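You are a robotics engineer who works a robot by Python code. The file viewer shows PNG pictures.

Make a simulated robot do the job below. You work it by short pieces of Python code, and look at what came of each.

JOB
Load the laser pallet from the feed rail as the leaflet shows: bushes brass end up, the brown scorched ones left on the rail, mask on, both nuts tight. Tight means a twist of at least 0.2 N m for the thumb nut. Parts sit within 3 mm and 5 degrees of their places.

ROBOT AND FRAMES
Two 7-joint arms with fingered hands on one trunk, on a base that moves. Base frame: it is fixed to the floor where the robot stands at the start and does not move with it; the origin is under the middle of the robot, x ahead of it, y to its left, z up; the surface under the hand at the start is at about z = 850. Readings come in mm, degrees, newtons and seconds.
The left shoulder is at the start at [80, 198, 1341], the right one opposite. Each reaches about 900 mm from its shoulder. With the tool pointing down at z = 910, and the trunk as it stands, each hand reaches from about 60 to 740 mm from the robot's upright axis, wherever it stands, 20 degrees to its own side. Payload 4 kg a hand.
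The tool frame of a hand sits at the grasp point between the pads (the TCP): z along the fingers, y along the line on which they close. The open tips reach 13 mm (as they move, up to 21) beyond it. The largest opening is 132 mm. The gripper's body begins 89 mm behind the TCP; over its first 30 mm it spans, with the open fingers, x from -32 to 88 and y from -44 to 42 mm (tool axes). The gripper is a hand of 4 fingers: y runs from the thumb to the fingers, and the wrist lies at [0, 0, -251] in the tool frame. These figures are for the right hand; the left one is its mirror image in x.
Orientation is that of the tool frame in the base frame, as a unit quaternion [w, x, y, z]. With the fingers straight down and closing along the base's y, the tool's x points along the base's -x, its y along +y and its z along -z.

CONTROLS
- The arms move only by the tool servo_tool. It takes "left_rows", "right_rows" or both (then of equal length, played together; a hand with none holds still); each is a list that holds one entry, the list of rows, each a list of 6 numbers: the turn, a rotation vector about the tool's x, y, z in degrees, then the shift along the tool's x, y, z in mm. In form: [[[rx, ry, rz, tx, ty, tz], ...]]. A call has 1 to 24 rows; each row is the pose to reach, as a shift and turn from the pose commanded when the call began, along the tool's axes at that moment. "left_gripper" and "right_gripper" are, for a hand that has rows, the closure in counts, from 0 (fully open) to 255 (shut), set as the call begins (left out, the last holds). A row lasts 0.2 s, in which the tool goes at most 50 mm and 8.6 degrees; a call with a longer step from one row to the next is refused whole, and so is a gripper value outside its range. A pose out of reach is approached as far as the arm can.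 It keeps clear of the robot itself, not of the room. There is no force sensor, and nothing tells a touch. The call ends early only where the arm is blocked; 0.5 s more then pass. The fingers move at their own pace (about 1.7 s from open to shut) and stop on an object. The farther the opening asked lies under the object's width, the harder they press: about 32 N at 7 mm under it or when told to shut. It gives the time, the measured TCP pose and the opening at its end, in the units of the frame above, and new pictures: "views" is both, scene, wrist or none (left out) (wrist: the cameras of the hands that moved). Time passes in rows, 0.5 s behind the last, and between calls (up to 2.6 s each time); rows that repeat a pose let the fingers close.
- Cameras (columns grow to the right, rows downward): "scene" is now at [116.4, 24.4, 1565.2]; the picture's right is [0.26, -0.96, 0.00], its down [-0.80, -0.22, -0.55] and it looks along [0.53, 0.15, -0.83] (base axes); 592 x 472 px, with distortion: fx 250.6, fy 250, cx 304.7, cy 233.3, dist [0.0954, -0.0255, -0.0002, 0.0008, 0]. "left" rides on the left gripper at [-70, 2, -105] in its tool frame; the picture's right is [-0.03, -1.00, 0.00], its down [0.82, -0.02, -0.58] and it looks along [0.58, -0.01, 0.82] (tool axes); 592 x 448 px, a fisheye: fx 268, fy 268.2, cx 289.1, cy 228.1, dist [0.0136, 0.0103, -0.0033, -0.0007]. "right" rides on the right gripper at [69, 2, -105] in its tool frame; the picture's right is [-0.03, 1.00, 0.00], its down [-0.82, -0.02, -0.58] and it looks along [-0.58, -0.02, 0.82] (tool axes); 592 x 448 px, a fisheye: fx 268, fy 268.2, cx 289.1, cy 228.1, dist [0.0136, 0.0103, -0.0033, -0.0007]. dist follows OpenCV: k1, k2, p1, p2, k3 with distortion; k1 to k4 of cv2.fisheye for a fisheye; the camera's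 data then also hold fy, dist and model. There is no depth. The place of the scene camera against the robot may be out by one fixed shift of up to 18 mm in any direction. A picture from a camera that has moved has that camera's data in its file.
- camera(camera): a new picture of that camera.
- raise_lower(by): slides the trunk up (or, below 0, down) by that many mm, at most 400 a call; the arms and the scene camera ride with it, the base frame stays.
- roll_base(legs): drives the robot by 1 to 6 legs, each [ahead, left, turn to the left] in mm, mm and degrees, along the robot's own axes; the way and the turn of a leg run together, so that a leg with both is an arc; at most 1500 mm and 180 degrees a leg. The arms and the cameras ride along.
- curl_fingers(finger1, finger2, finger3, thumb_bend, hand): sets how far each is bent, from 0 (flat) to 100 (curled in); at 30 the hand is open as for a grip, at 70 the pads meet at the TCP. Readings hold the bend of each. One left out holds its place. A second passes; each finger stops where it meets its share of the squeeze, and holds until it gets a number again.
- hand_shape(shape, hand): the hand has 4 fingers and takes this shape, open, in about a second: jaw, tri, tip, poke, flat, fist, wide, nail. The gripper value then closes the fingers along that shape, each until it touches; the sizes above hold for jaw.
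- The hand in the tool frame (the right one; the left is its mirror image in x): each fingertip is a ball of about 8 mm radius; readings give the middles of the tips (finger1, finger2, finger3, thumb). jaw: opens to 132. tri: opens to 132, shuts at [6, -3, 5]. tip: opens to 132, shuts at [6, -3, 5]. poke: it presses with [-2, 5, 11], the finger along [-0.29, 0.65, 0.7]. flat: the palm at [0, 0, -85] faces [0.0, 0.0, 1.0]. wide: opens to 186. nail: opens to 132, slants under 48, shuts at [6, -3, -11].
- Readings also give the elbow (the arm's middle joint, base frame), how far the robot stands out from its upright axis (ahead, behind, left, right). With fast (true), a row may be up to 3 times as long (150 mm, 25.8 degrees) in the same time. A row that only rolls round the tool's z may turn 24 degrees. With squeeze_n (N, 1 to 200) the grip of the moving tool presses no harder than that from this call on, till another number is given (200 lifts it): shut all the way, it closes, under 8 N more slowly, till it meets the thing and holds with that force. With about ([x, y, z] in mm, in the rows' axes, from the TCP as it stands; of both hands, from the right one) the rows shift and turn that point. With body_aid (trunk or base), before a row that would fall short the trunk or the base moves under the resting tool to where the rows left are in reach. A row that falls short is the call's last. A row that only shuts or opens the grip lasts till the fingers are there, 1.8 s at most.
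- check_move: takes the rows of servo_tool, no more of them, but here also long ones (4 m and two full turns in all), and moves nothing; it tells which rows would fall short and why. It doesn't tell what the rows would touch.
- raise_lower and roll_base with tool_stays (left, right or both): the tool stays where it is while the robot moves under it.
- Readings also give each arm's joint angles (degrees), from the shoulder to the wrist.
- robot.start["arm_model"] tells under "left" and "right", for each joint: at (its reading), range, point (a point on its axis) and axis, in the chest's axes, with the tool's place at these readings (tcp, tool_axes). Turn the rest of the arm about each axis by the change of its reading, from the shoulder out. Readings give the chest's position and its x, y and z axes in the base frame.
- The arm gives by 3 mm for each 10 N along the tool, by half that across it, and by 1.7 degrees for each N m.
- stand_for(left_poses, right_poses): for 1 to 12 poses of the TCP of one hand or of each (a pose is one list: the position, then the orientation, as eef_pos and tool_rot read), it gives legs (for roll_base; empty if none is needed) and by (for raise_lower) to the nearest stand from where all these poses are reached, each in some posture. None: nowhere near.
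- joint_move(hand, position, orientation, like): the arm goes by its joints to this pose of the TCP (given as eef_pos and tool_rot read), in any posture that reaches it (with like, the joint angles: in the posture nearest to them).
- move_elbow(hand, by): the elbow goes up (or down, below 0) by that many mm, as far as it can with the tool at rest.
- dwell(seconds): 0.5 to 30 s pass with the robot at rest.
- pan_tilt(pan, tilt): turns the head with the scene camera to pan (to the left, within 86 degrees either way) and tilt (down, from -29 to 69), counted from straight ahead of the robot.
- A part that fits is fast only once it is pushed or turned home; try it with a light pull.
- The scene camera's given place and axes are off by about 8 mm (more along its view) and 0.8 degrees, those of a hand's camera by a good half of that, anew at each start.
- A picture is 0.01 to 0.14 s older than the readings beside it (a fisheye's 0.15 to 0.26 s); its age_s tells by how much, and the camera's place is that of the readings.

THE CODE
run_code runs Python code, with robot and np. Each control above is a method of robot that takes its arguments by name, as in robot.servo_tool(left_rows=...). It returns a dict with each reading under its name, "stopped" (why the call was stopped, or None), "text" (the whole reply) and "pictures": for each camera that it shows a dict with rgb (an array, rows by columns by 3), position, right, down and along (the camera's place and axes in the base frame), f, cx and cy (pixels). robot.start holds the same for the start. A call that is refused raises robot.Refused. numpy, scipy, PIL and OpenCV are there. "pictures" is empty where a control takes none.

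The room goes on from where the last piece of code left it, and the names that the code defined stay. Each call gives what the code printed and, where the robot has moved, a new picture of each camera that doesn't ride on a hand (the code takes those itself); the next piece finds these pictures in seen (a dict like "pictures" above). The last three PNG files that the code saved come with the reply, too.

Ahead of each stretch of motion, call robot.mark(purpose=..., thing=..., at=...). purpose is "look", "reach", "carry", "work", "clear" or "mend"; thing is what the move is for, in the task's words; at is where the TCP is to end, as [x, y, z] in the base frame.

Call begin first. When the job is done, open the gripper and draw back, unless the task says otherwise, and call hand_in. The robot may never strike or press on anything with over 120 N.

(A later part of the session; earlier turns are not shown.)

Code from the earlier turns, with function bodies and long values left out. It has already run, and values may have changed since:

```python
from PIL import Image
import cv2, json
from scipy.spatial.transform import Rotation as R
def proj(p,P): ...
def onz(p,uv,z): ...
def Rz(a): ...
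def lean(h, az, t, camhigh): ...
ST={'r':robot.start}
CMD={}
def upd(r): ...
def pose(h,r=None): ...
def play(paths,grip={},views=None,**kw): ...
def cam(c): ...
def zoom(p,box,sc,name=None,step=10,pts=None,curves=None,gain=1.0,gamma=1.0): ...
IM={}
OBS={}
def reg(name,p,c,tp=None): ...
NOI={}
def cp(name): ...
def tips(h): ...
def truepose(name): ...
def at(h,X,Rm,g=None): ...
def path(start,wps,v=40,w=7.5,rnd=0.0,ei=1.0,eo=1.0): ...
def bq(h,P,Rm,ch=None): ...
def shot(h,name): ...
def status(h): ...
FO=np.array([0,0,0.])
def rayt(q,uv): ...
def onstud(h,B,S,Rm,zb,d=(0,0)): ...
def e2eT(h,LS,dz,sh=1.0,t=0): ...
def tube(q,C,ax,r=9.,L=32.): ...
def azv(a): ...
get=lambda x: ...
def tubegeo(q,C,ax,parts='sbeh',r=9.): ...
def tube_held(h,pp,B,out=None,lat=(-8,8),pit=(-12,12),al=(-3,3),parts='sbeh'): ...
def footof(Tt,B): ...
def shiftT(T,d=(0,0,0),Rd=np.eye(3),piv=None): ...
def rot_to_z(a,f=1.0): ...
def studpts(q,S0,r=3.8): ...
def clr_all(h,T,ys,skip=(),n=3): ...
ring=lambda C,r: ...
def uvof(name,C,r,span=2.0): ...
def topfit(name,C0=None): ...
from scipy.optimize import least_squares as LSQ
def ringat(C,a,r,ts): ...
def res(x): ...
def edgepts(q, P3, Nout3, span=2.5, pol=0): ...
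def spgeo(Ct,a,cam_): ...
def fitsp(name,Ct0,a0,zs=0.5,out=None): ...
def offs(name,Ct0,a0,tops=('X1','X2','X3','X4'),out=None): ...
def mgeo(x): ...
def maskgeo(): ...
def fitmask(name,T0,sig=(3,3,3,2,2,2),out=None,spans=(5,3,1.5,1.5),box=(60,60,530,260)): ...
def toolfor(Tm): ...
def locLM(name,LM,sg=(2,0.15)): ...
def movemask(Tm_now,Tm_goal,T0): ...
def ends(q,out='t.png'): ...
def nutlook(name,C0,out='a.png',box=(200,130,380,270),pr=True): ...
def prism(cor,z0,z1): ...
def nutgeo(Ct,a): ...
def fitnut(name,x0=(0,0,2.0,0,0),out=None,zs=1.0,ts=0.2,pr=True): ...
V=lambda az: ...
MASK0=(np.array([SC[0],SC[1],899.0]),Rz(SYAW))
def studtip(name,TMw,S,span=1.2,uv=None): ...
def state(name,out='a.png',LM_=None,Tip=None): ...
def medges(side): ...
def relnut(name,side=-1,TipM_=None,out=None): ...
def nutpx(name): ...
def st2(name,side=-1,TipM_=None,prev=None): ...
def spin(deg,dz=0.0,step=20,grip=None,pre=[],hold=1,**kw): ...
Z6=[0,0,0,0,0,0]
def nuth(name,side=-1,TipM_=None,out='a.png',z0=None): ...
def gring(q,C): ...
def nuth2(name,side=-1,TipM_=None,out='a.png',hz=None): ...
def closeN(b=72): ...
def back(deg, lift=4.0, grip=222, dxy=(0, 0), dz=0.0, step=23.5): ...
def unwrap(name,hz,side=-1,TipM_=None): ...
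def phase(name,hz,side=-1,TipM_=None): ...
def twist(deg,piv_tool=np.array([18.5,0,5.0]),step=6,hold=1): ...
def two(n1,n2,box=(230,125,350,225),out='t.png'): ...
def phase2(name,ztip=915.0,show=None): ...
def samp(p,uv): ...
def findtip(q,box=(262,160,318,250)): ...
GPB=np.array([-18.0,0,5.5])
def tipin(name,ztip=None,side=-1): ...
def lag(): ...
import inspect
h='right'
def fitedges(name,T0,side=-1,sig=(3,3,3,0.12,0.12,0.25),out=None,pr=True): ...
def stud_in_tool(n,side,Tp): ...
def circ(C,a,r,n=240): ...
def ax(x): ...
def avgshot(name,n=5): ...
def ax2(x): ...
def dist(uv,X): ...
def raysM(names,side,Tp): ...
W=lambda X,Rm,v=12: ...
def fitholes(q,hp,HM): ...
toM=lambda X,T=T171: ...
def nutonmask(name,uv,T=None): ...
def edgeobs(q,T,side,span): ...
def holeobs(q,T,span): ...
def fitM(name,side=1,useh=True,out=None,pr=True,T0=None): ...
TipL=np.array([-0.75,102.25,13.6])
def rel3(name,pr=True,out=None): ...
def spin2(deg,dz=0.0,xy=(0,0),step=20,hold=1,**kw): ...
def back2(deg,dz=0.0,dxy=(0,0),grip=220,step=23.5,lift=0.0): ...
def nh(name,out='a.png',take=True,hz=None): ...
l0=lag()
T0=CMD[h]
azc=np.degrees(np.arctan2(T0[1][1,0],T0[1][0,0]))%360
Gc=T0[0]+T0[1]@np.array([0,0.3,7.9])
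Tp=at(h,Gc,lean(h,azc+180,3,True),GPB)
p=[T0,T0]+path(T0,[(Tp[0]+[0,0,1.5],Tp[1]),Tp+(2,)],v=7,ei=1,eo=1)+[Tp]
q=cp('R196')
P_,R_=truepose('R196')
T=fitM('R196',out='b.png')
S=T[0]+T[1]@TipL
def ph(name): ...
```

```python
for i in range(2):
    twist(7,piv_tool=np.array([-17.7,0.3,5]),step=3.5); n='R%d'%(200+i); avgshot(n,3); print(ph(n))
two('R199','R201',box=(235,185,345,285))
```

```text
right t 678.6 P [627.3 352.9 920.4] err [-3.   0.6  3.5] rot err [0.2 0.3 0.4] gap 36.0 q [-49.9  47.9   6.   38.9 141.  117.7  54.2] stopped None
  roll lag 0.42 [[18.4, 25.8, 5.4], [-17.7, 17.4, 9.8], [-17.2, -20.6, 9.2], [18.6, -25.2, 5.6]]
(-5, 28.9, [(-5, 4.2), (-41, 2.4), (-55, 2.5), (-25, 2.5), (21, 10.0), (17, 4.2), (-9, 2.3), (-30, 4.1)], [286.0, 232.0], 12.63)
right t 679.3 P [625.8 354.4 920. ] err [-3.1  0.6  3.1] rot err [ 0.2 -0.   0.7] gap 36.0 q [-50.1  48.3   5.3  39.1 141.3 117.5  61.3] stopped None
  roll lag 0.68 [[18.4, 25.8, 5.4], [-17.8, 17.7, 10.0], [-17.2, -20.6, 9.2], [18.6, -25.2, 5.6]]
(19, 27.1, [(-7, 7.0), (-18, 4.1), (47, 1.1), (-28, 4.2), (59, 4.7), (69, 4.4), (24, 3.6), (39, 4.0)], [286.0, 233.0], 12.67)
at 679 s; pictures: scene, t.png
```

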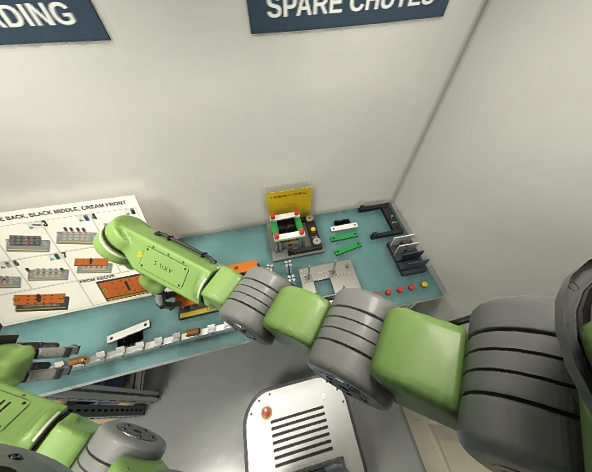

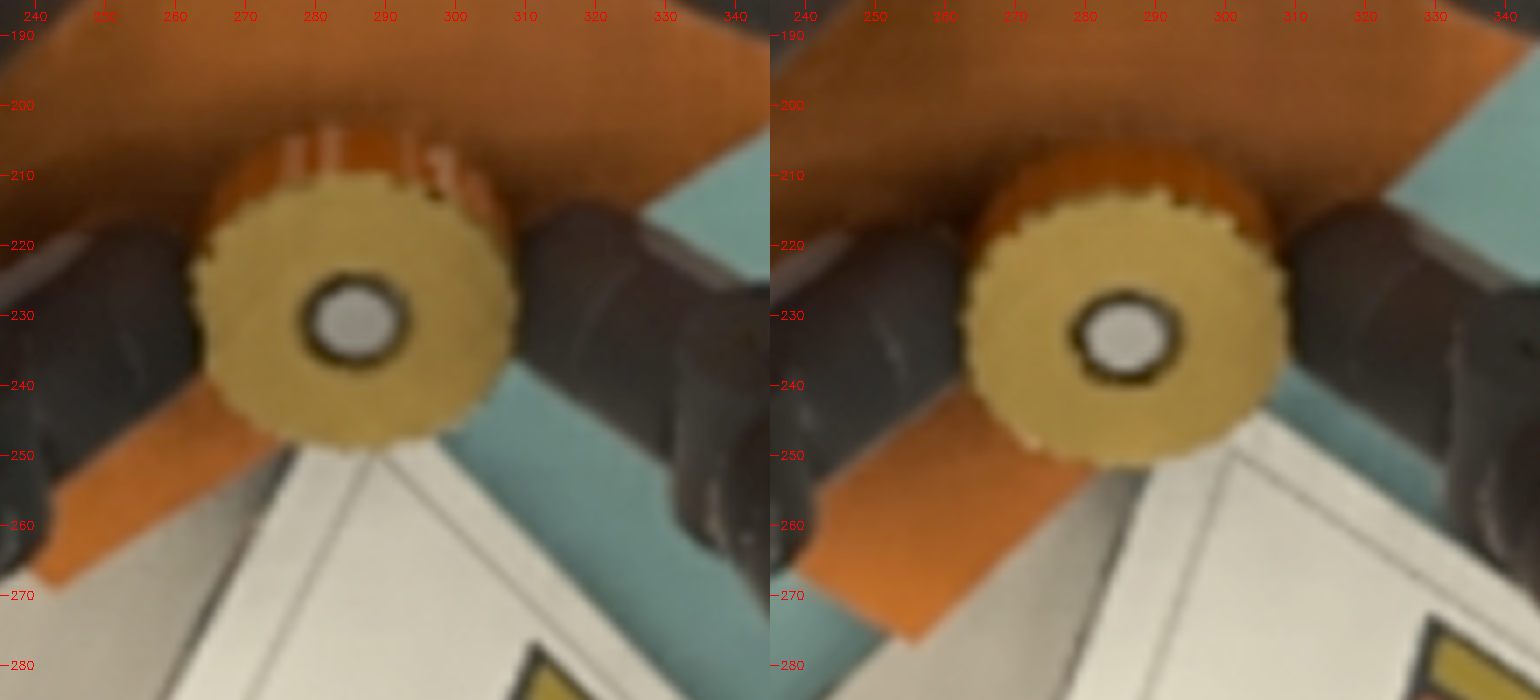

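```python
robot.mark(purpose='clear',thing='second thumb nut',at=[626.0,354.0,916.0])
r=robot.servo_tool(right_rows=[[Z6]*3],right_gripper=188); upd(r); status(h); print(tips(h).tolist(),'lag',round(lag(),2)); avgshot('R202',4); print(ph('R202'))
def relrot(n1,n2,out=None):
    q1,q2=cp(n1),cp(n2); g1=cv2.cvtColor(q1['rgb'],cv2.COLOR_RGB2GRAY); g2=cv2.cvtColor(q2['rgb'],cv2.COLOR_RGB2GRAY)
    m=np.zeros(g1.shape,np.uint8); cv2.circle(m,(289,228),275,255,-1); m[330:]=0
    cv2.fillPoly(m,[np.array([[105,340],[110,205],[215,150],[265,150],[265,200],[315,200],[315,148],[385,150],[475,195],[480,340]])],0)
    p1=cv2.goodFeaturesToTrack(g1,250,0.02,6,mask=m); p2,st,er=cv2.calcOpticalFlowPyrLK(g1,g2,p1,None,winSize=(13,13),maxLevel=2); pb,_,_=cv2.calcOpticalFlowPyrLK(g2,g1,p2,None,winSize=(13,13),maxLevel=2)
    ok=(st[:,0]==1)&(np.linalg.norm(pb-p1,axis=2)[:,0]<0.15); a=p1[ok,0].astype(float); b=p2[ok,0].astype(float)
    X=np.array([onz(q1,u,900.)[0] for u in a]); Xm=X-MASK0[0]; onm=(np.abs(Xm[:,0])<50)&(np.abs(Xm[:,1])<117); onr=(X[:,0]>490)&(X[:,0]<545)
    X[~onm&~onr]=np.array([onz(q1,u,856.)[0] for u in a[~onm&~onr]]); X[onr]=np.array([onz(q1,u,888.)[0] for u in a[onr]]) if onr.any() else X[onr]
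    P_,R_=truepose(n1); piv=P_
    def f(x):
        Rd=R.from_rotvec(x[3:],degrees=True).as_matrix(); return (proj(q1,piv+(X-piv-x[:3])@Rd)-b).ravel()
    s=LSQ(f,np.zeros(6),loss='cauchy',f_scale=0.15); print(n1,n2,'n',ok.sum(),'hand moved',s.x[:3].round(2).tolist(),'turned (base xyz deg)',s.x[3:].round(2).tolist(),'med',np.median(np.abs(s.fun)).round(2))
    if out: zoom(q1,(0,0,592,340),2,out,step=40,pts=a)
    return s.x
relrot('R201','R202',out='a.png'); relrot('R196','R197')
print([n for n in IM if n.startswith('R14')])
```

```text
right t 680.4 P [624.9 354.7 917.1] err [-4.   0.9  0.2] rot err [-0.1  0.1  0.5] gap 37.8 q [-50.2  48.2   5.1  39.  141.2 117.3  61.7] stopped None
[[17.5, 30.6, 4.8], [-17.1, 23.5, 5.6], [-17.5, -25.0, 6.0], [19.6, -29.6, 5.0]] lag 0.54
(-36, 25.5, [(-28, 5.3), (-99, 2.7), (12, 1.5), (-17, 4.1), (-26, 7.0), (-36, 2.0), (-42, 2.5), (-64, 3.2)], [286.0, 233.0], 12.77)
R201 R202 n 148 hand moved [0.15, 1.21, -0.58] turned (base xyz deg) [-0.18, -0.09, -2.73] med 0.16
R196 R197 n 102 hand moved [-2.14, 1.47, 3.68] turned (base xyz deg) [0.26, 0.52, 0.15] med 0.13
['R14', 'R140', 'R141', 'R142a', 'R142b', 'R142c', 'R143a', 'R143b', 'R144', 'R145a', 'R145b', 'R146', 'R147', 'R148', 'R149']
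at 680 s; pictures: scene, a.png
```

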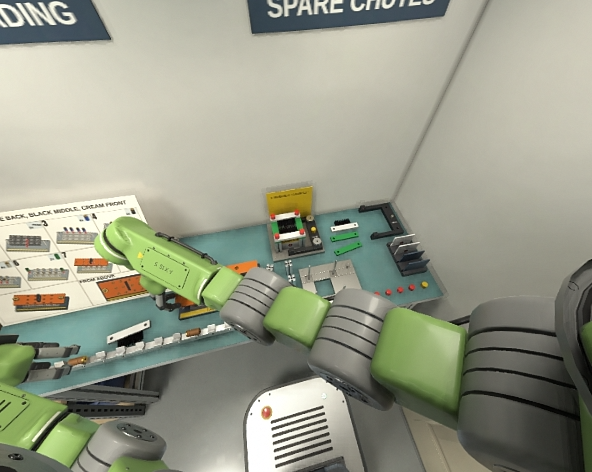

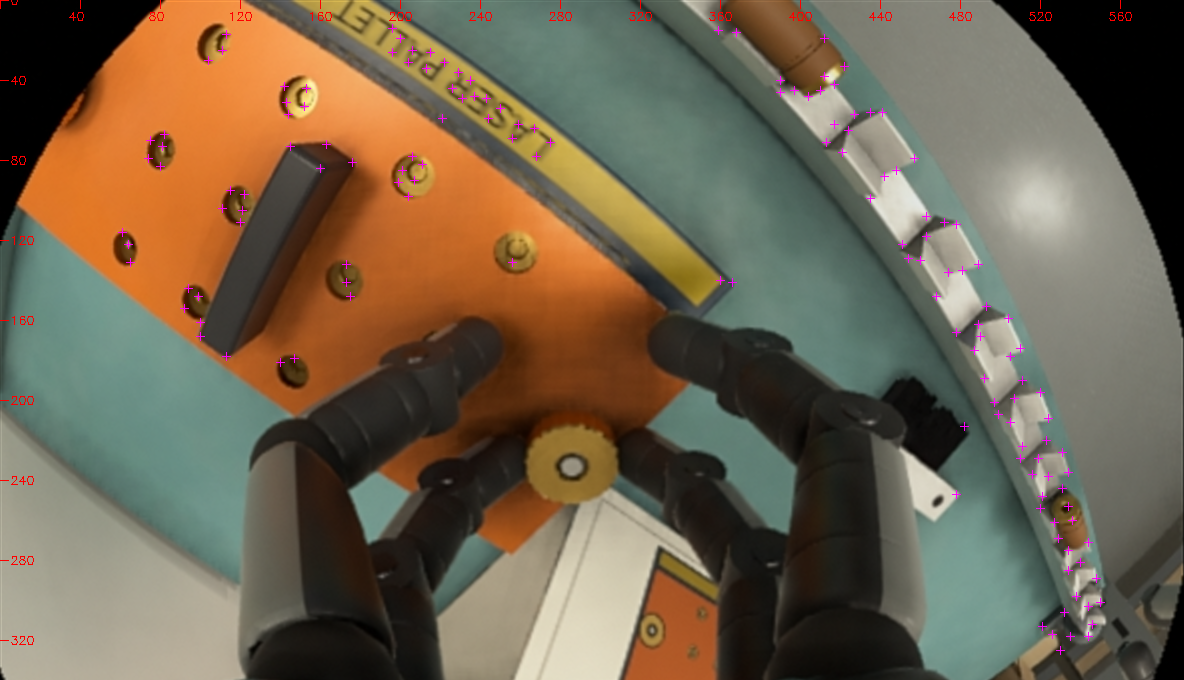

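```python
def yawR(Rm): return np.degrees(np.arctan2(Rm[1,0],Rm[0,0]))
for names,side in ((['R140','R141','R142a','R142b','R142c','R143a','R143b','R144','R145a','R145b'],-1),(['R196','R197','R198','R199','R200','R201','R202'],1)):
    for n in names:
        try:
            T=fitedges2(n,MASK0,side,sig=(3,3,3,0.2,0.2,3),pr=False); dy=yawR(T[1])-yawR(MASK0[1])
        except Exception as e: dy=np.nan
        print(n,'read yaw %.2f'%yawR(IM[n]['tp'][1]),'picture yaw %.2f'%(yawR(IM[n]['tp'][1])-dy),'z',IM[n]['tp'][0][2].round(1),'age',IM[n]['p'].get('age_s'))
print(yawR(CMD[h][1]))
print(robot.start['arm_model']['right']['range'])
```

```text
R140 read yaw 155.22 picture yaw 155.16 z 917.0 age 0.248
R141 read yaw 155.19 picture yaw 155.32 z 918.2 age 0.218
R142a read yaw 148.63 picture yaw 151.19 z 917.9 age 0.221
R142b read yaw 141.55 picture yaw 142.74 z 918.2 age 0.223
R142c read yaw 134.36 picture yaw 136.44 z 917.7 age 0.243
R143a read yaw 127.46 picture yaw 129.47 z 918.5 age 0.247
R143b read yaw 120.38 picture yaw 123.20 z 917.1 age 0.233
R144 read yaw 120.42 picture yaw 120.54 z 918.2 age 0.236
R145a read yaw 113.76 picture yaw 115.22 z 918.6 age 0.222
R145b read yaw 106.43 picture yaw 108.77 z 918.6 age 0.225
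R196 read yaw -113.90 picture yaw -113.85 z 915.4 age 0.24
R197 read yaw -113.66 picture yaw -113.55 z 919.7 age 0.228
R198 read yaw -120.50 picture yaw -118.26 z 918.6 age 0.231
R199 read yaw -127.35 picture yaw -127.10 z 920.0 age 0.235
R200 read yaw -134.55 picture yaw -134.10 z 920.4 age 0.221
R201 read yaw -141.36 picture yaw -138.95 z 919.6 age 0.224
R202 read yaw -141.57 picture yaw -141.64 z 916.5 age 0.244
-142.0
[[-107.0, 107.0], [-66.0, 124.0], [-26.0, 95.0], [2.0, 147.0], [-164.0, 164.0], [-164.0, 164.0], [-172.0, 172.0]]
at 680 s; pictures: none, as the robot has not moved
```

```python
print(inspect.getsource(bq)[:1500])
AM=robot.start['arm_model']['right']
def FKq(qd):
    Rm=np.eye(3); t=np.zeros(3)
    for a0,pt,axs,qq in zip(AM['at'],AM['point'],AM['axis'],qd):
        Rj=R.from_rotvec(np.array(axs)*np.radians(qq-a0)).as_matrix(); pt=np.array(pt,float); t=t+Rm@(pt-Rj@pt); Rm=Rm@Rj
    return t+Rm@np.array(AM['tcp']),Rm@np.array(AM['tool_axes']).T
D={'R196':([-49.9,47.6,7.2,37.1,140.3,116.2,34.2],-114),'R198':([-49.9,47.8,6.8,37.6,140.7,116.7,40.6],-121),'R199':([-50.1,47.4,6.8,38.7,140.4,117.6,47.2],-128),'R200':([-49.9,47.9,6.0,38.9,141.0,117.7,54.2],-135),'R201':([-50.1,48.3,5.3,39.1,141.3,117.5,61.3],-142),'R202':([-50.2,48.2,5.1,39.0,141.2,117.3,61.7],-142),
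'R195':([-50.,49.7,5.1,36.5,143.9,111.2,36.9],-114),'R192':([-50.1,53.4,-2.5,40.5,143.4,112.,158.7],124),'R190':([-50.1,53.5,-2.7,40.9,143.2,112.,158.9],124),'R188':([-50.1,53.2,-2.1,40.6,143.2,112.1,159.],124),'R186':([-50.1,52.6,-2.,41.7,142.8,112.9,158.],124),'R184':([-50.2,52.3,-2.,43.,142.,114.1,157.8],124),
'R193':([-50.2,47.2,20.9,17.,147.7,102.8,-148.9],76),'R191':([-50.2,47.1,20.7,17.5,147.6,103.2,-149.1],76),'R189':([-50.1,47.5,19.3,19.2,147.3,104.2,-149.3],76),'R183':([-50.2,45.8,20.1,22.,146.1,106.5,-144.4],70)}
for n,(qd,yc) in D.items():
    P_,R_=FKq(qd); print(n,'yaw err %.2f'%((yawR(R_)-yc+180)%360-180),P_.round(1),R_[:,2].round(3))
```

```text
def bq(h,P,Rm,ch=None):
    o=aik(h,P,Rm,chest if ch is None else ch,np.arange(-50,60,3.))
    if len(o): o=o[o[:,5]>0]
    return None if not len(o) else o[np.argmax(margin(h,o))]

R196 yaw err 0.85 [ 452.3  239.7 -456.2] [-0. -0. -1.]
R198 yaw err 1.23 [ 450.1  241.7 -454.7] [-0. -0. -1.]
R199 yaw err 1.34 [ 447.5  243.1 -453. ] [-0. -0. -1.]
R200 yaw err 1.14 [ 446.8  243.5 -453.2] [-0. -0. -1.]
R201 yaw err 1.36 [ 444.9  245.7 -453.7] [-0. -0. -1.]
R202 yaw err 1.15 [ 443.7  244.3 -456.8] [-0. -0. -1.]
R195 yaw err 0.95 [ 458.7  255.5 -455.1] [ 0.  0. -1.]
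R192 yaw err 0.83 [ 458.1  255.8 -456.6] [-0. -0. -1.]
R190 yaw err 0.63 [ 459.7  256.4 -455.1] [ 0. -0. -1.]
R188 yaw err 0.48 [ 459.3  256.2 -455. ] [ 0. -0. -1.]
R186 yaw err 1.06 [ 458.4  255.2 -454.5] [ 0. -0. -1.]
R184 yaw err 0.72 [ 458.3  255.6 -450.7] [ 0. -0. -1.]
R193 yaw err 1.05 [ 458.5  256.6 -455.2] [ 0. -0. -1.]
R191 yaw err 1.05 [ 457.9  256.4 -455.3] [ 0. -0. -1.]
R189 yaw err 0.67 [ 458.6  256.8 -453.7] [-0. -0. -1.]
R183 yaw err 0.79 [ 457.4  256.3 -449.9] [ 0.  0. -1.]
at 680 s; pictures: none, as the robot has not moved
```

```python
robot.mark(purpose='work',thing='second thumb nut',at=[625.0,354.0,917.0])
def fkrep(tag=''):
    r=ST['r']; qd=r['right_joint angles']; P_,R_=FKq(qd); print(tag,'t',r['time_s'],'FK yaw err %.2f'%((yawR(R_)-yawR(CMD[h][1])+180)%360-180-0.69),'read lag %.2f'%lag(),'q7',qd[6],'FK',P_.round(1).tolist(),'bend',r['right_bend'],tips(h)[1:3].tolist())
T0=CMD[h]; T1=(T0[0]+T0[1]@np.array([1.0,-0.8,0.0]),T0[1]); play({h:[T1]},squeeze_n=200); fkrep('free')
upd(robot.curl_fingers(finger2=77,finger3=77,hand=h)); fkrep('pinched'); print(ST['r']['text'][:200]); avgshot('R203',3); print(ph('R203'))
two('R202','R203',box=(235,185,345,285))
```

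```text
right t 681.1 P [625.2 351.7 915.9] err [-3.4 -0.9 -1.1] rot err [-0.2  0.2  0.3] gap 36.1 q [-50.1  47.5   5.6  39.6 140.8 117.9  61.3] stopped None
free t 681.1 FK yaw err 0.42 read lag 0.32 q7 61.3 FK [443.7, 242.4, -456.8] bend [59.0, 59.0, 58.0, 59.0] [[-18.3, 26.5, 6.1], [-18.0, -27.1, 4.9]]
pinched t 682.0 FK yaw err 0.55 read lag 0.55 q7 61.3 FK [443.0, 243.6, -455.7] bend [59.0, 65.0, 61.0, 59.0] [[-18.3, 16.8, 4.1], [-18.0, -21.9, 6.7]]
time_s: 682.0
left_eef_pos: [510.8, 571.2, 976.5]
left_tool_rot: [0.023, 0.976, -0.172, 0.128]
left_finger_gap: 26.2
left_shape: tip
left_bend: [62.0, 62.0, 62.0, 62.0]
left_fingertips: [[-18.7, 21.1,
(-38, 27.1, [(-34, 3.8), (-125, 2.1), (-59, 0.7), (-51, 2.6), (-27, 8.4), (-44, 3.6), (-32, 4.0), (-24, 4.4)], [286.0, 238.0], 12.95)
at 682 s; pictures: scene, t.png
```

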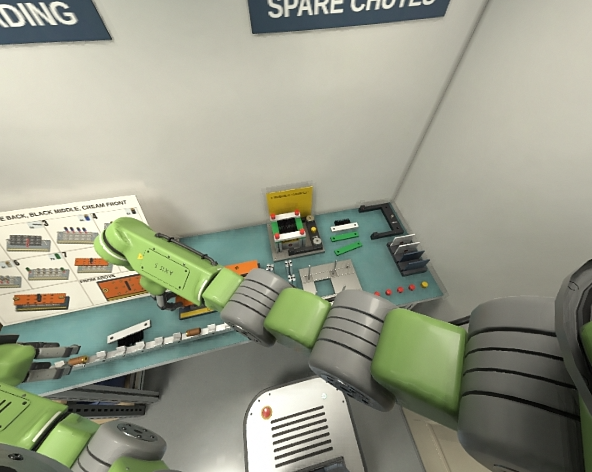

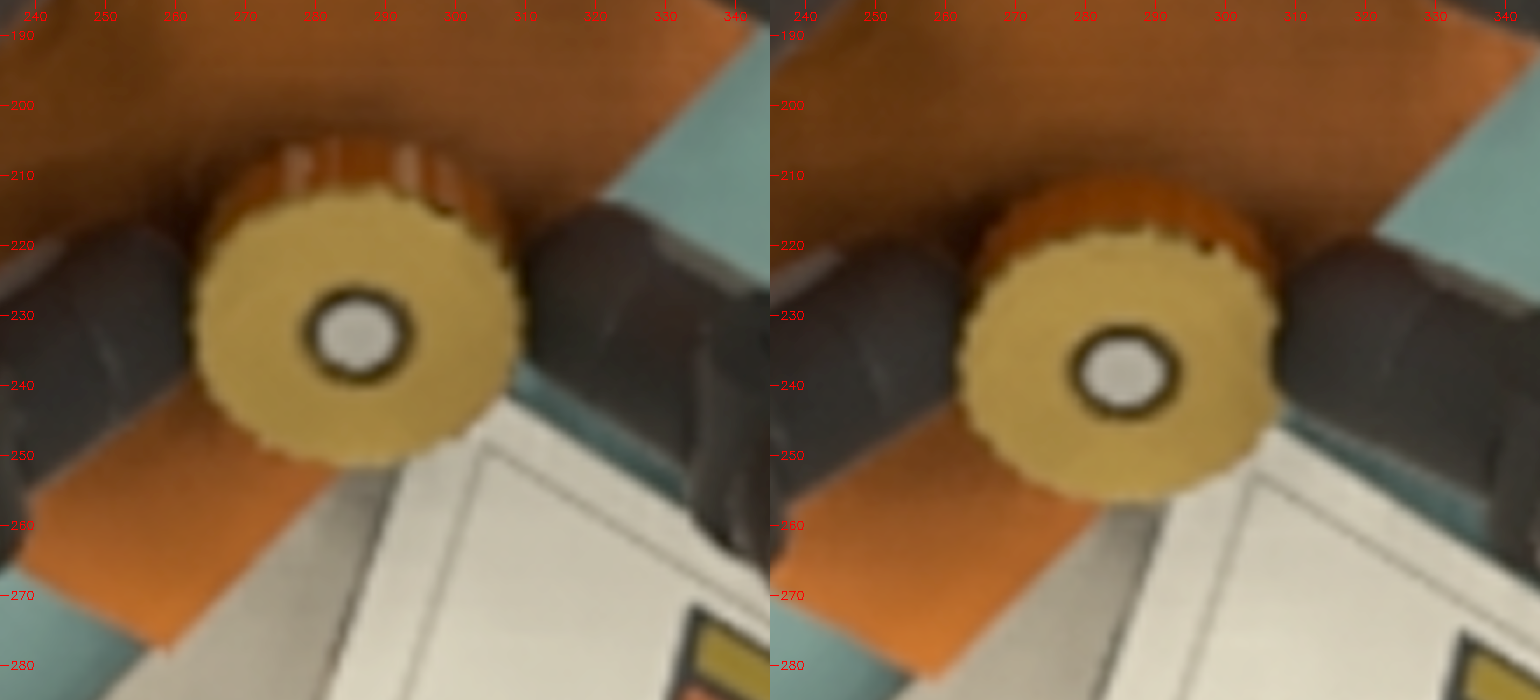

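```python
upd(robot.dwell(seconds=1.0)); fkrep('after 1 s'); avgshot('R204',3); two('R203','R204',box=(235,185,345,285))
```

```text
after 1 s t 683.0 FK yaw err 0.64 read lag 0.55 q7 61.3 FK [442.5, 244.0, -455.8] bend [59.0, 65.0, 62.0, 59.0] [[-18.3, 16.8, 4.1], [-18.0, -21.9, 6.7]]
at 683 s; pictures: scene, t.png
```

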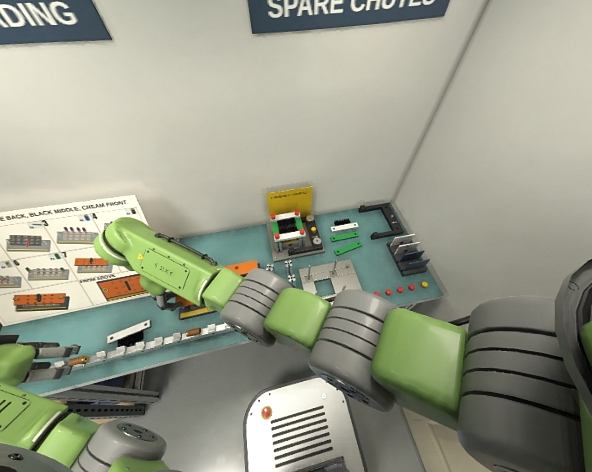

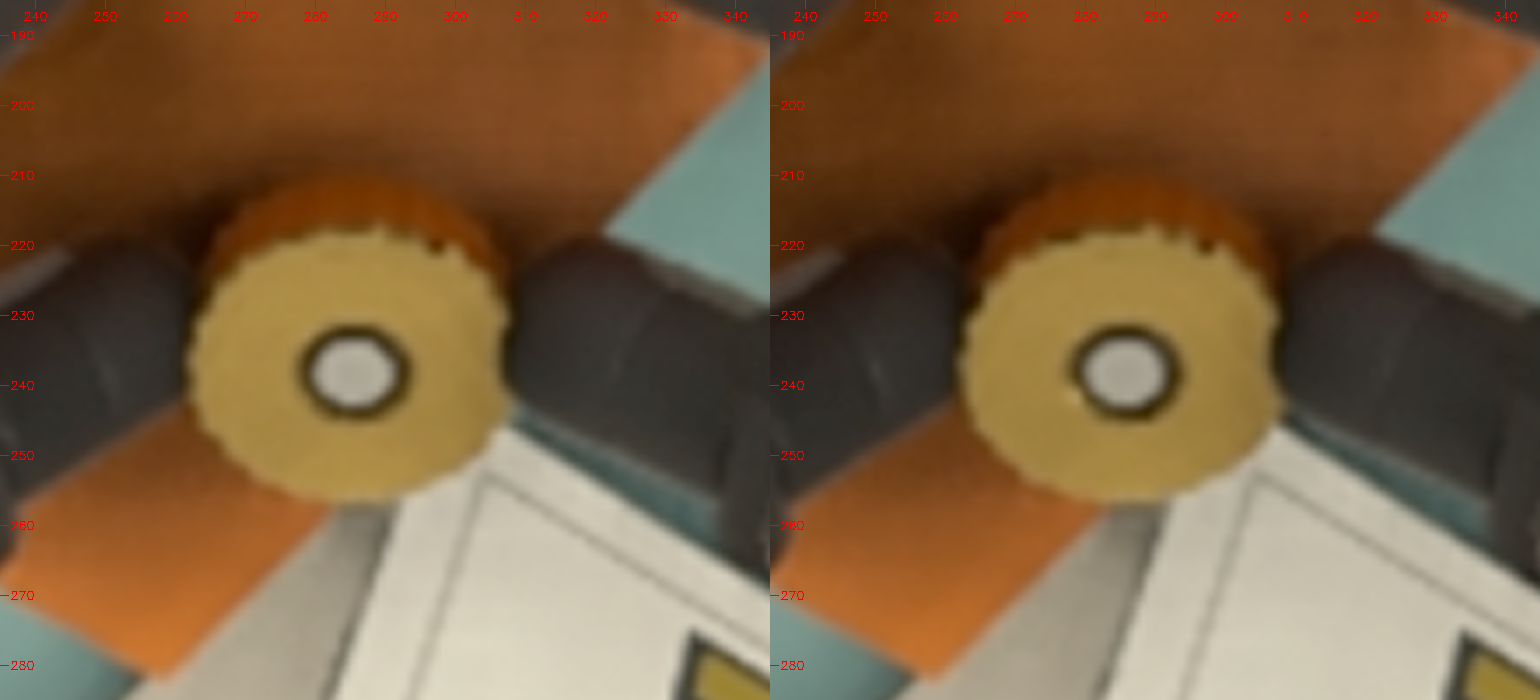

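```python
T0=CMD[h]; T1=(T0[0]+T0[1]@np.array([-1.0,0,0.0]),T0[1]); play({h:[T1]*7},grip={h:236},squeeze_n=200); fkrep('gripper 236'); print(tips(h).tolist(),ST['r']['right_shape']); avgshot('R205',3); print(ph('R205')); two('R204','R205',box=(235,150,345,285))
```

```text
right t 684.5 P [625.7 353.  916.3] err [-3.6 -0.2 -0.6] rot err [-0.4  0.3  0.3] gap 20.6 q [-50.   48.3   5.   38.9 141.2 117.3  61.7] stopped None
gripper 236 t 684.5 FK yaw err 0.25 read lag 0.32 q7 61.7 FK [445.0, 242.8, -457.1] bend [75.0, 64.0, 65.0, 65.0] [[-18.0, 17.6, 4.9], [-18.0, -15.7, 5.5]]
[[18.4, 1.8, -2.7], [-18.0, 17.6, 4.9], [-18.0, -15.7, 5.5], [19.3, -8.0, -1.2]] jaw
(-79, 20.0, [(-91, 3.5), (-161, 5.4), (-172, 3.1), (-117, 0.7), (-38, 8.1), (-70, 4.3), (-74, 3.9), (-7, 3.4)], [290.0, 239.0], 13.14)
at 685 s; pictures: scene, t.png
```

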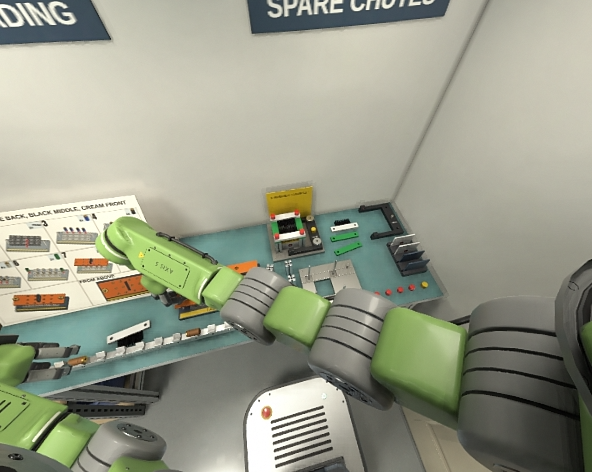

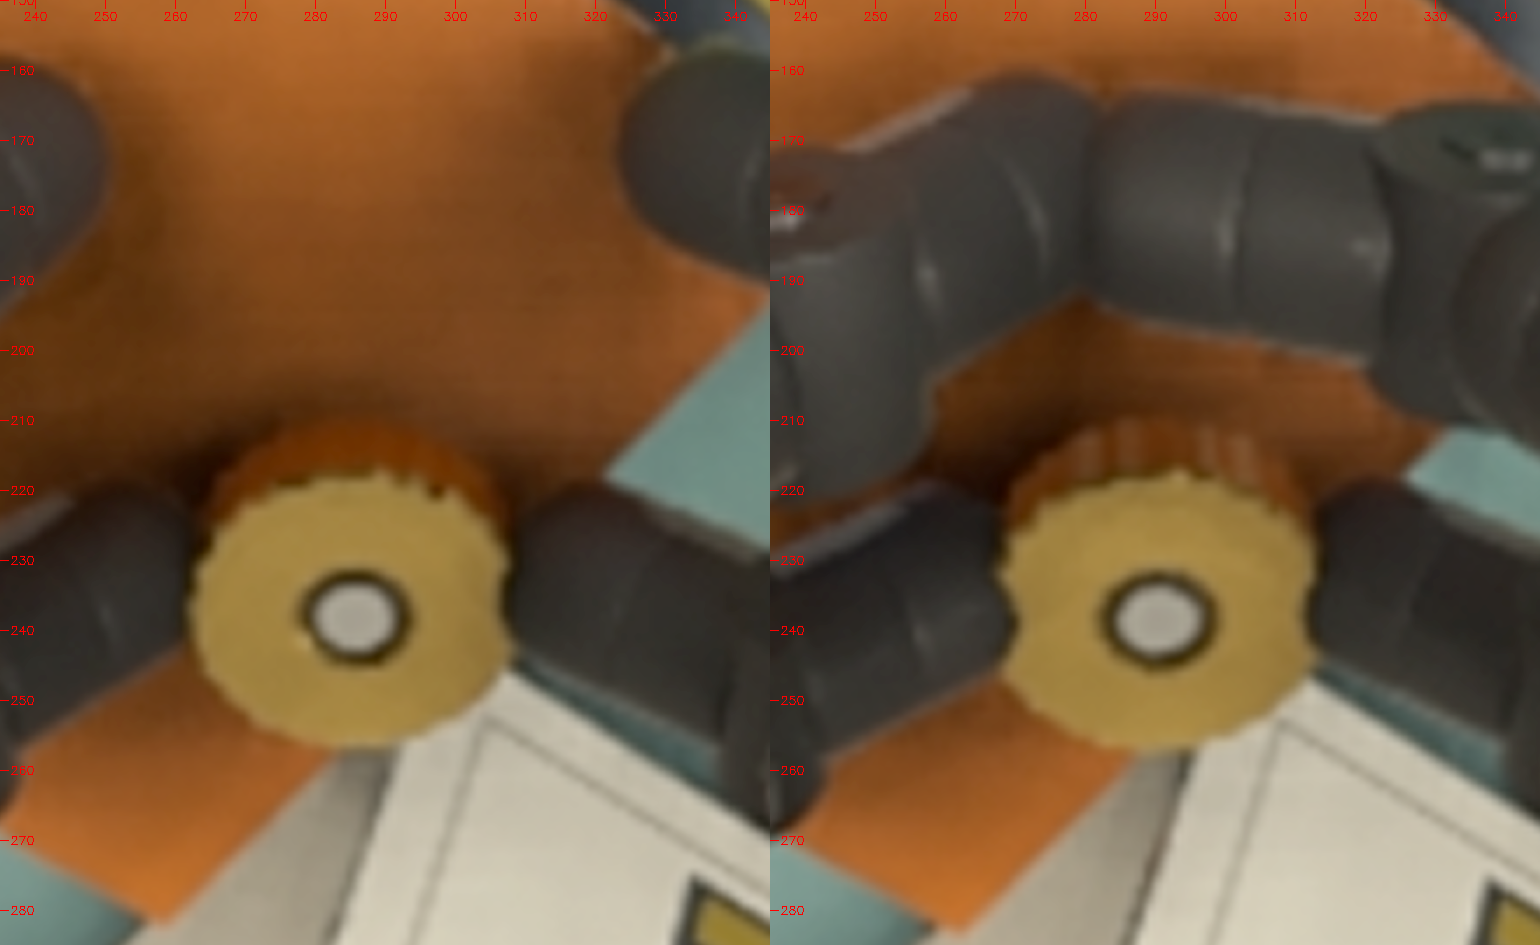

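```python
def tw(deg,piv,step=3.0,hold=3):
    T0=CMD[h]; pv=T0[0]+T0[1]@np.array(piv,float); n=int(np.ceil(abs(deg)/step))
    p=[shiftT(T0,(0,0,0),Rz(-deg*(i+1)/n),pv) for i in range(n)]; play({h:p+[p[-1]]*hold}); fkrep('twist %g'%deg)
tw(8,[-19.5,1.0,5]); avgshot('R206',3); print(ph('R206')); print(relrot('R205','R206')); two('R205','R206',box=(235,150,345,285))
```

```text
right t 688.7 P [625.  354.9 914.6] err [-2.7 -0.4 -2.3] rot err [ 0.  -0.1  0.6] gap 20.6 q [-50.2  48.1   4.5  39.8 141.6 116.9  69.8] stopped None
twist 8 t 688.7 FK yaw err 0.58 read lag 0.63 q7 69.8 FK [443.4, 245.3, -458.5] bend [75.0, 64.0, 65.0, 65.0] [[-18.2, 17.9, 4.3], [-17.8, -15.7, 3.8]]
(-86, 22.5, [(-84, 3.5), (-100, 4.8), (36, 3.0), (-111, 5.8), (-80, 4.4), (-90, 1.3), (-98, 2.4), (-62, 2.9)], [290.0, 238.0], 13.21)
R205 R206 n 58 hand moved [-1.31, 2.19, -0.0] turned (base xyz deg) [0.27, -0.54, -7.68] med 0.39
[-1.3  2.2 -0.   0.3 -0.5 -7.7]
at 690 s; pictures: scene, t.png
```

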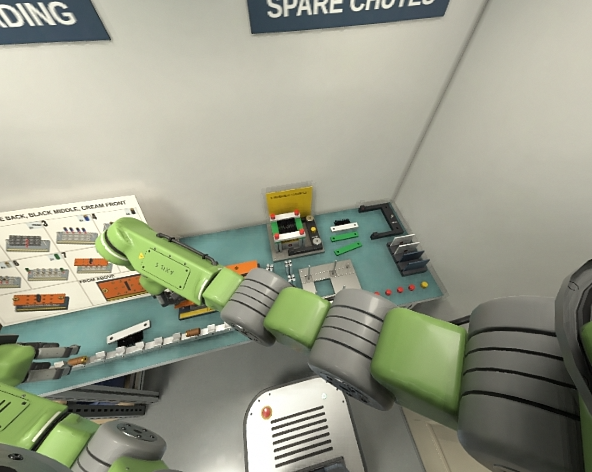

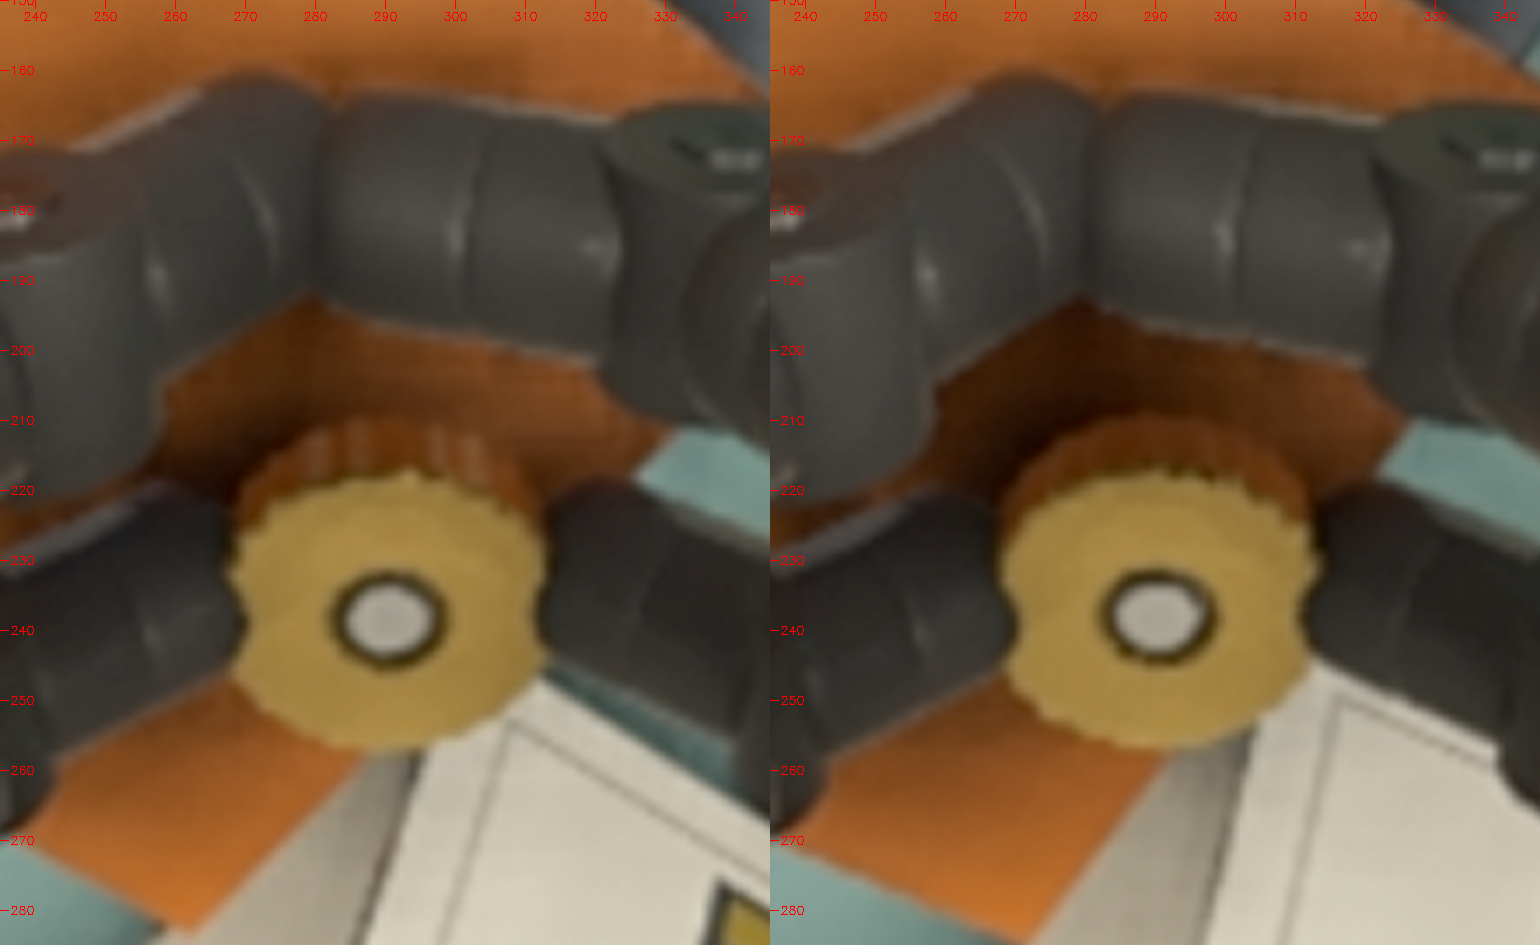

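```python
for i in range(2):
    tw(8,[-19.5,1.0,5],step=4,hold=0)
upd(robot.servo_tool(right_rows=[[Z6]*3])); fkrep('rest'); avgshot('R207',3); print(ph('R207'))
```

```text
right t 692.3 P [624.9 356.3 913.8] err [-1.5 -1.4 -3.1] rot err [-0.2 -0.   0.7] gap 20.6 q [-50.2  48.9   3.6  39.8 142.  116.8  77.9] stopped None
twist 8 t 692.3 FK yaw err 0.56 read lag 0.74 q7 77.9 FK [443.1, 247.2, -457.5] bend [75.0, 64.0, 66.0, 65.0] [[-18.4, 18.2, 5.1], [-17.8, -15.7, 3.8]]
right t 693.4 P [623.9 359.5 915.7] err [-1.6 -0.7 -1.2] rot err [-0.2  0.4  0.5] gap 20.6 q [-50.2  49.8   2.6  39.6 142.9 116.4  86.3] stopped None
twist 8 t 693.4 FK yaw err 0.42 read lag 0.48 q7 86.3 FK [441.6, 250.1, -457.3] bend [75.0, 65.0, 65.0, 65.0] [[-18.4, 18.2, 5.1], [-18.4, -15.8, 5.2]]
rest t 694.2 FK yaw err 0.46 read lag 0.37 q7 86.2 FK [441.6, 249.9, -457.2] bend [75.0, 65.0, 65.0, 65.0] [[-18.4, 18.2, 5.1], [-18.4, -15.8, 5.2]]
(-85, 22.8, [(-79, 4.5), (-124, 5.6), (170, 0.4), (-69, 1.8), (-71, 7.0), (-67, 3.0), (145, 1.6), (-61, 4.0)], [290.0, 237.0], 13.12)
at 695 s; pictures: scene
```

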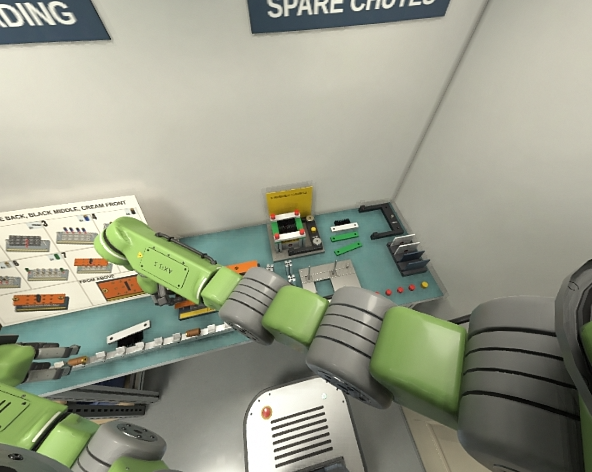

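```python
def keep(r,name):
    p=r['pictures']['right']; OBS.pop(name,None); NOI.pop(name,None); return p
```

```text
at 695 s; pictures: none, as the robot has not moved
```

```python
def keep(r,name):
    p=dict(r['pictures']['right']); OBS.pop(name,None); NOI.pop(name,None); P_,R_=pose(h,r); reg(name,p,h,(P_-FO,R_)); p['position']=np.array(p['position'])-FO; return p
avgshot('R207',2)
T0=CMD[h]; pv=T0[0]+T0[1]@np.array([-19.2,1.0,5]); p=[shiftT(T0,(0,0,0),Rz(-1.0*(i+1)),pv) for i in range(6)]
t0=ST['r']['time_s']; r=play({h:p},views='wrist'); fkrep('slow twist'); print('age',keep(r,'R208').get('age_s'),'t0',t0)
ims=[]
for i in range(4):
    shot(h,'R209_%d'%i); print(IM['R209_%d'%i]['p'].get('age_s'))
for n in ['R208']+['R209_%d'%i for i in range(4)]: relrot('R207',n)
```

```text
right t 699.2 P [623.5 361.1 916. ] err [-1.5 -1.  -0.9] rot err [-0.1 -0.   0.4] gap 20.7 q [-50.4  49.3   2.5  40.7 143.1 116.2  92.6] stopped None
slow twist t 699.2 FK yaw err 0.44 read lag 0.38 q7 92.6 FK [440.5, 252.6, -457.5] bend [75.0, 65.0, 65.0, 65.0] [[-18.0, 16.2, 4.6], [-18.0, -16.6, 4.9]]
age 0.247 t0 694.2
0.231
0.248
0.229
0.237
R207 R208 n 103 hand moved [-0.5, 2.03, -0.4] turned (base xyz deg) [-0.12, -0.2, -4.8] med 0.31
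R207 R209_0 n 80 hand moved [-0.57, 1.93, 0.03] turned (base xyz deg) [0.21, -0.08, -6.02] med 0.38
R207 R209_1 n 81 hand moved [-0.65, 2.24, -0.14] turned (base xyz deg) [0.23, -0.16, -6.04] med 0.37
R207 R209_2 n 77 hand moved [-0.56, 1.96, 0.03] turned (base xyz deg) [0.19, -0.04, -6.04] med 0.39
R207 R209_3 n 77 hand moved [-0.47, 1.98, 0.08] turned (base xyz deg) [0.17, -0.02, -6.02] med 0.42
at 700 s; pictures: scene
```

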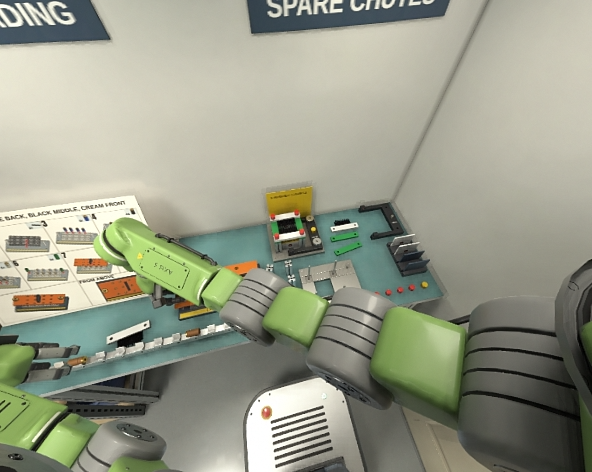

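```python
def flow(q1,q2,mask):
    g1=cv2.cvtColor(q1['rgb'],cv2.COLOR_RGB2GRAY); g2=cv2.cvtColor(q2['rgb'],cv2.COLOR_RGB2GRAY)
    p1=cv2.goodFeaturesToTrack(g1,300,0.02,6,mask=mask); p2,st,er=cv2.calcOpticalFlowPyrLK(g1,g2,p1,None,winSize=(15,15),maxLevel=3); pb,_,_=cv2.calcOpticalFlowPyrLK(g2,g1,p2,None,winSize=(15,15),maxLevel=3)
    ok=(st[:,0]==1)&(np.linalg.norm(pb-p1,axis=2)[:,0]<0.2); return p1[:,0],p2[:,0]-p1[:,0],ok
print(CMD['left'][0],pose('left')[0])
L0=cam('left'); avgshot('R210',2)
T0=CMD[h]; pv=T0[0]+T0[1]@np.array([-19.2,1.0,5]); p=[shiftT(T0,(0,0,0),Rz(-1.5*(i+1)),pv) for i in range(6)]
pl=[(CMD['left'][0]+[0,0,3.0*(i+1)],CMD['left'][1]) for i in range(6)]
r=play({h:p,'left':pl},views='wrist'); fkrep('slow twist'); keep(r,'R211'); L1=r['pictures']['left']; print('ages R,L',r['pictures']['right'].get('age_s'),L1.get('age_s'))
for i in range(3): shot(h,'R212')
L2=cam('left'); L2=cam('left')
m=np.zeros((448,592),np.uint8); cv2.circle(m,(289,228),270,255,-1); m[155:]=0
a,d1,ok1=flow(L2,L1,m); a,d0,ok0=flow(L2,L0,m); ok=ok0&ok1&(np.linalg.norm(d0,axis=1)>4)
fr=(d1[ok]*d0[ok]).sum(1)/(d0[ok]**2).sum(1); print('left: share of the way still to go',np.percentile(fr,[25,50,75]).round(3),ok.sum())
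relrot('R210','R211'); relrot('R210','R212'); relrot('R212','R211')
```

```text
[510. 570. 980.] [510.3 569.3 977.1]
right t 704.8 P [622.7 365.4 915.5] err [-2.   0.3 -1.4] rot err [-0.5  0.3  0.7] gap 20.7 q [-50.4  50.8   1.2  39.7 144.  115.2 102. ] stopped None
left t 704.8 P [509.4 568.5 996.4] err [-0.6 -1.5 -1.6] rot err [-0.   0.1 -0.1] gap 26.2 q [ 56.8 -30.6  72.2  76.3 134.3 149.6 -40.8] stopped None
slow twist t 704.8 FK yaw err 0.57 read lag 0.67 q7 102.0 FK [440.7, 255.3, -457.7] bend [75.0, 65.0, 65.0, 65.0] [[-18.0, 16.2, 4.6], [-18.0, -16.6, 4.9]]
ages R,L 0.217 0.188
left: share of the way still to go [0. 0. 0.] 63
R210 R211 n 51 hand moved [0.06, 3.03, -0.56] turned (base xyz deg) [-0.39, 0.33, -8.53] med 0.64
R210 R212 n 49 hand moved [0.05, 3.64, -0.18] turned (base xyz deg) [-0.46, 0.5, -8.82] med 0.53
R212 R211 n 159 hand moved [0.08, -0.03, 0.01] turned (base xyz deg) [-0.01, 0.06, 0.21] med 0.09
at 706 s; pictures: scene
```

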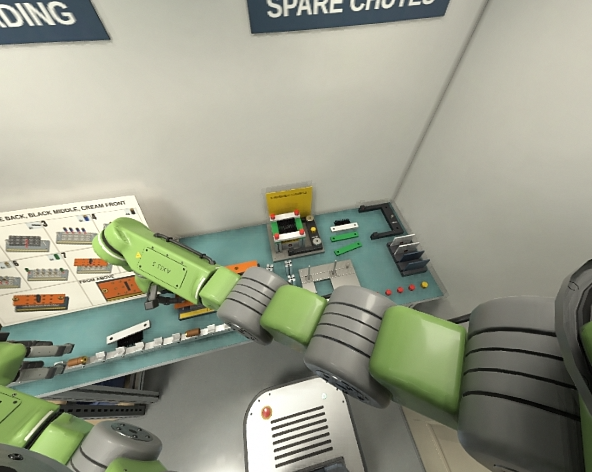

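```python
print([round(float(v),4) for v in np.percentile(fr,[10,25,50,75,90])], np.linalg.norm(d0[ok],axis=1).mean())
print(ph('R212')); print(ph('R210'))
two('R205','R212',box=(235,150,345,285))
print(robot.start['text'][:1500] if 'text' in robot.start else robot.start.keys())
```

```text
[0.0175, 0.0263, 0.0355, 0.0424, 0.0513] 12.539347
(146, 27.7, [(124, 6.0), (138, 5.1), (173, 2.8), (86, 7.0), (-125, 5.3), (144, 2.4), (-170, 5.0), (134, 5.0)], [289.0, 237.0], 13.19)
(-4, 23.1, [(-11, 5.0), (-44, 4.8), (-3, 3.1), (-78, 2.6), (52, 4.9), (-29, 3.2), (30, 3.0), (28, 3.2)], [290.0, 238.0], 13.21)
time_s: 0.0
left_eef_pos: [172.4, 473.8, 985.7]
left_tool_rot: [-0.001, -0.001, 1.0, -0.001]
left_finger_gap: 131.8
left_shape: jaw
left_bend: [30.0, 30.0, 30.0, 30.0]
left_fingertips: [[-17.6, 73.9, 4.6], [18.4, 74.0, 5.4], [18.5, -74.4, 5.0], [-17.9, -73.9, 5.3]]
left_joint angles: [71.9, -50.5, 89.5, 79.1, 105.9, 163.8, 124.0]
left_elbow: [80.1, 201.8, 1125.7]
right_eef_pos: [635.5, 8.0, 1078.0]
right_tool_rot: [-0.001, 0.0, 1.0, 0.0]
right_finger_gap: 132.1
right_shape: jaw
right_bend: [30.0, 30.0, 30.0, 30.0]
right_fingertips: [[18.3, 73.8, 5.3], [-18.9, 74.9, 5.0], [-18.4, -73.2, 4.7], [17.6, -74.4, 4.6]]
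right_joint angles: [-20.2, 50.3, 25.1, 41.3, 110.6, 158.7, 40.8]
right_elbow: [363.2, -94.1, 1225.4]
trunk travel left (down, up): [-750.0, 90.0]
robot x, y, heading: [-2.3, -2.7, -0.1]
stands out: [697.0, 275.0, 558.0, 283.0]
chest position: [2.4, 1.2, 1339.6]
chest axes: [[1.0, 0.0, -0.0021], [0.0, 1.0, -0.001], [0.0021, 0.001, 1.0]]
head pan, tilt: [15.3, 56.5]
at 706 s; pictures: t.png
```

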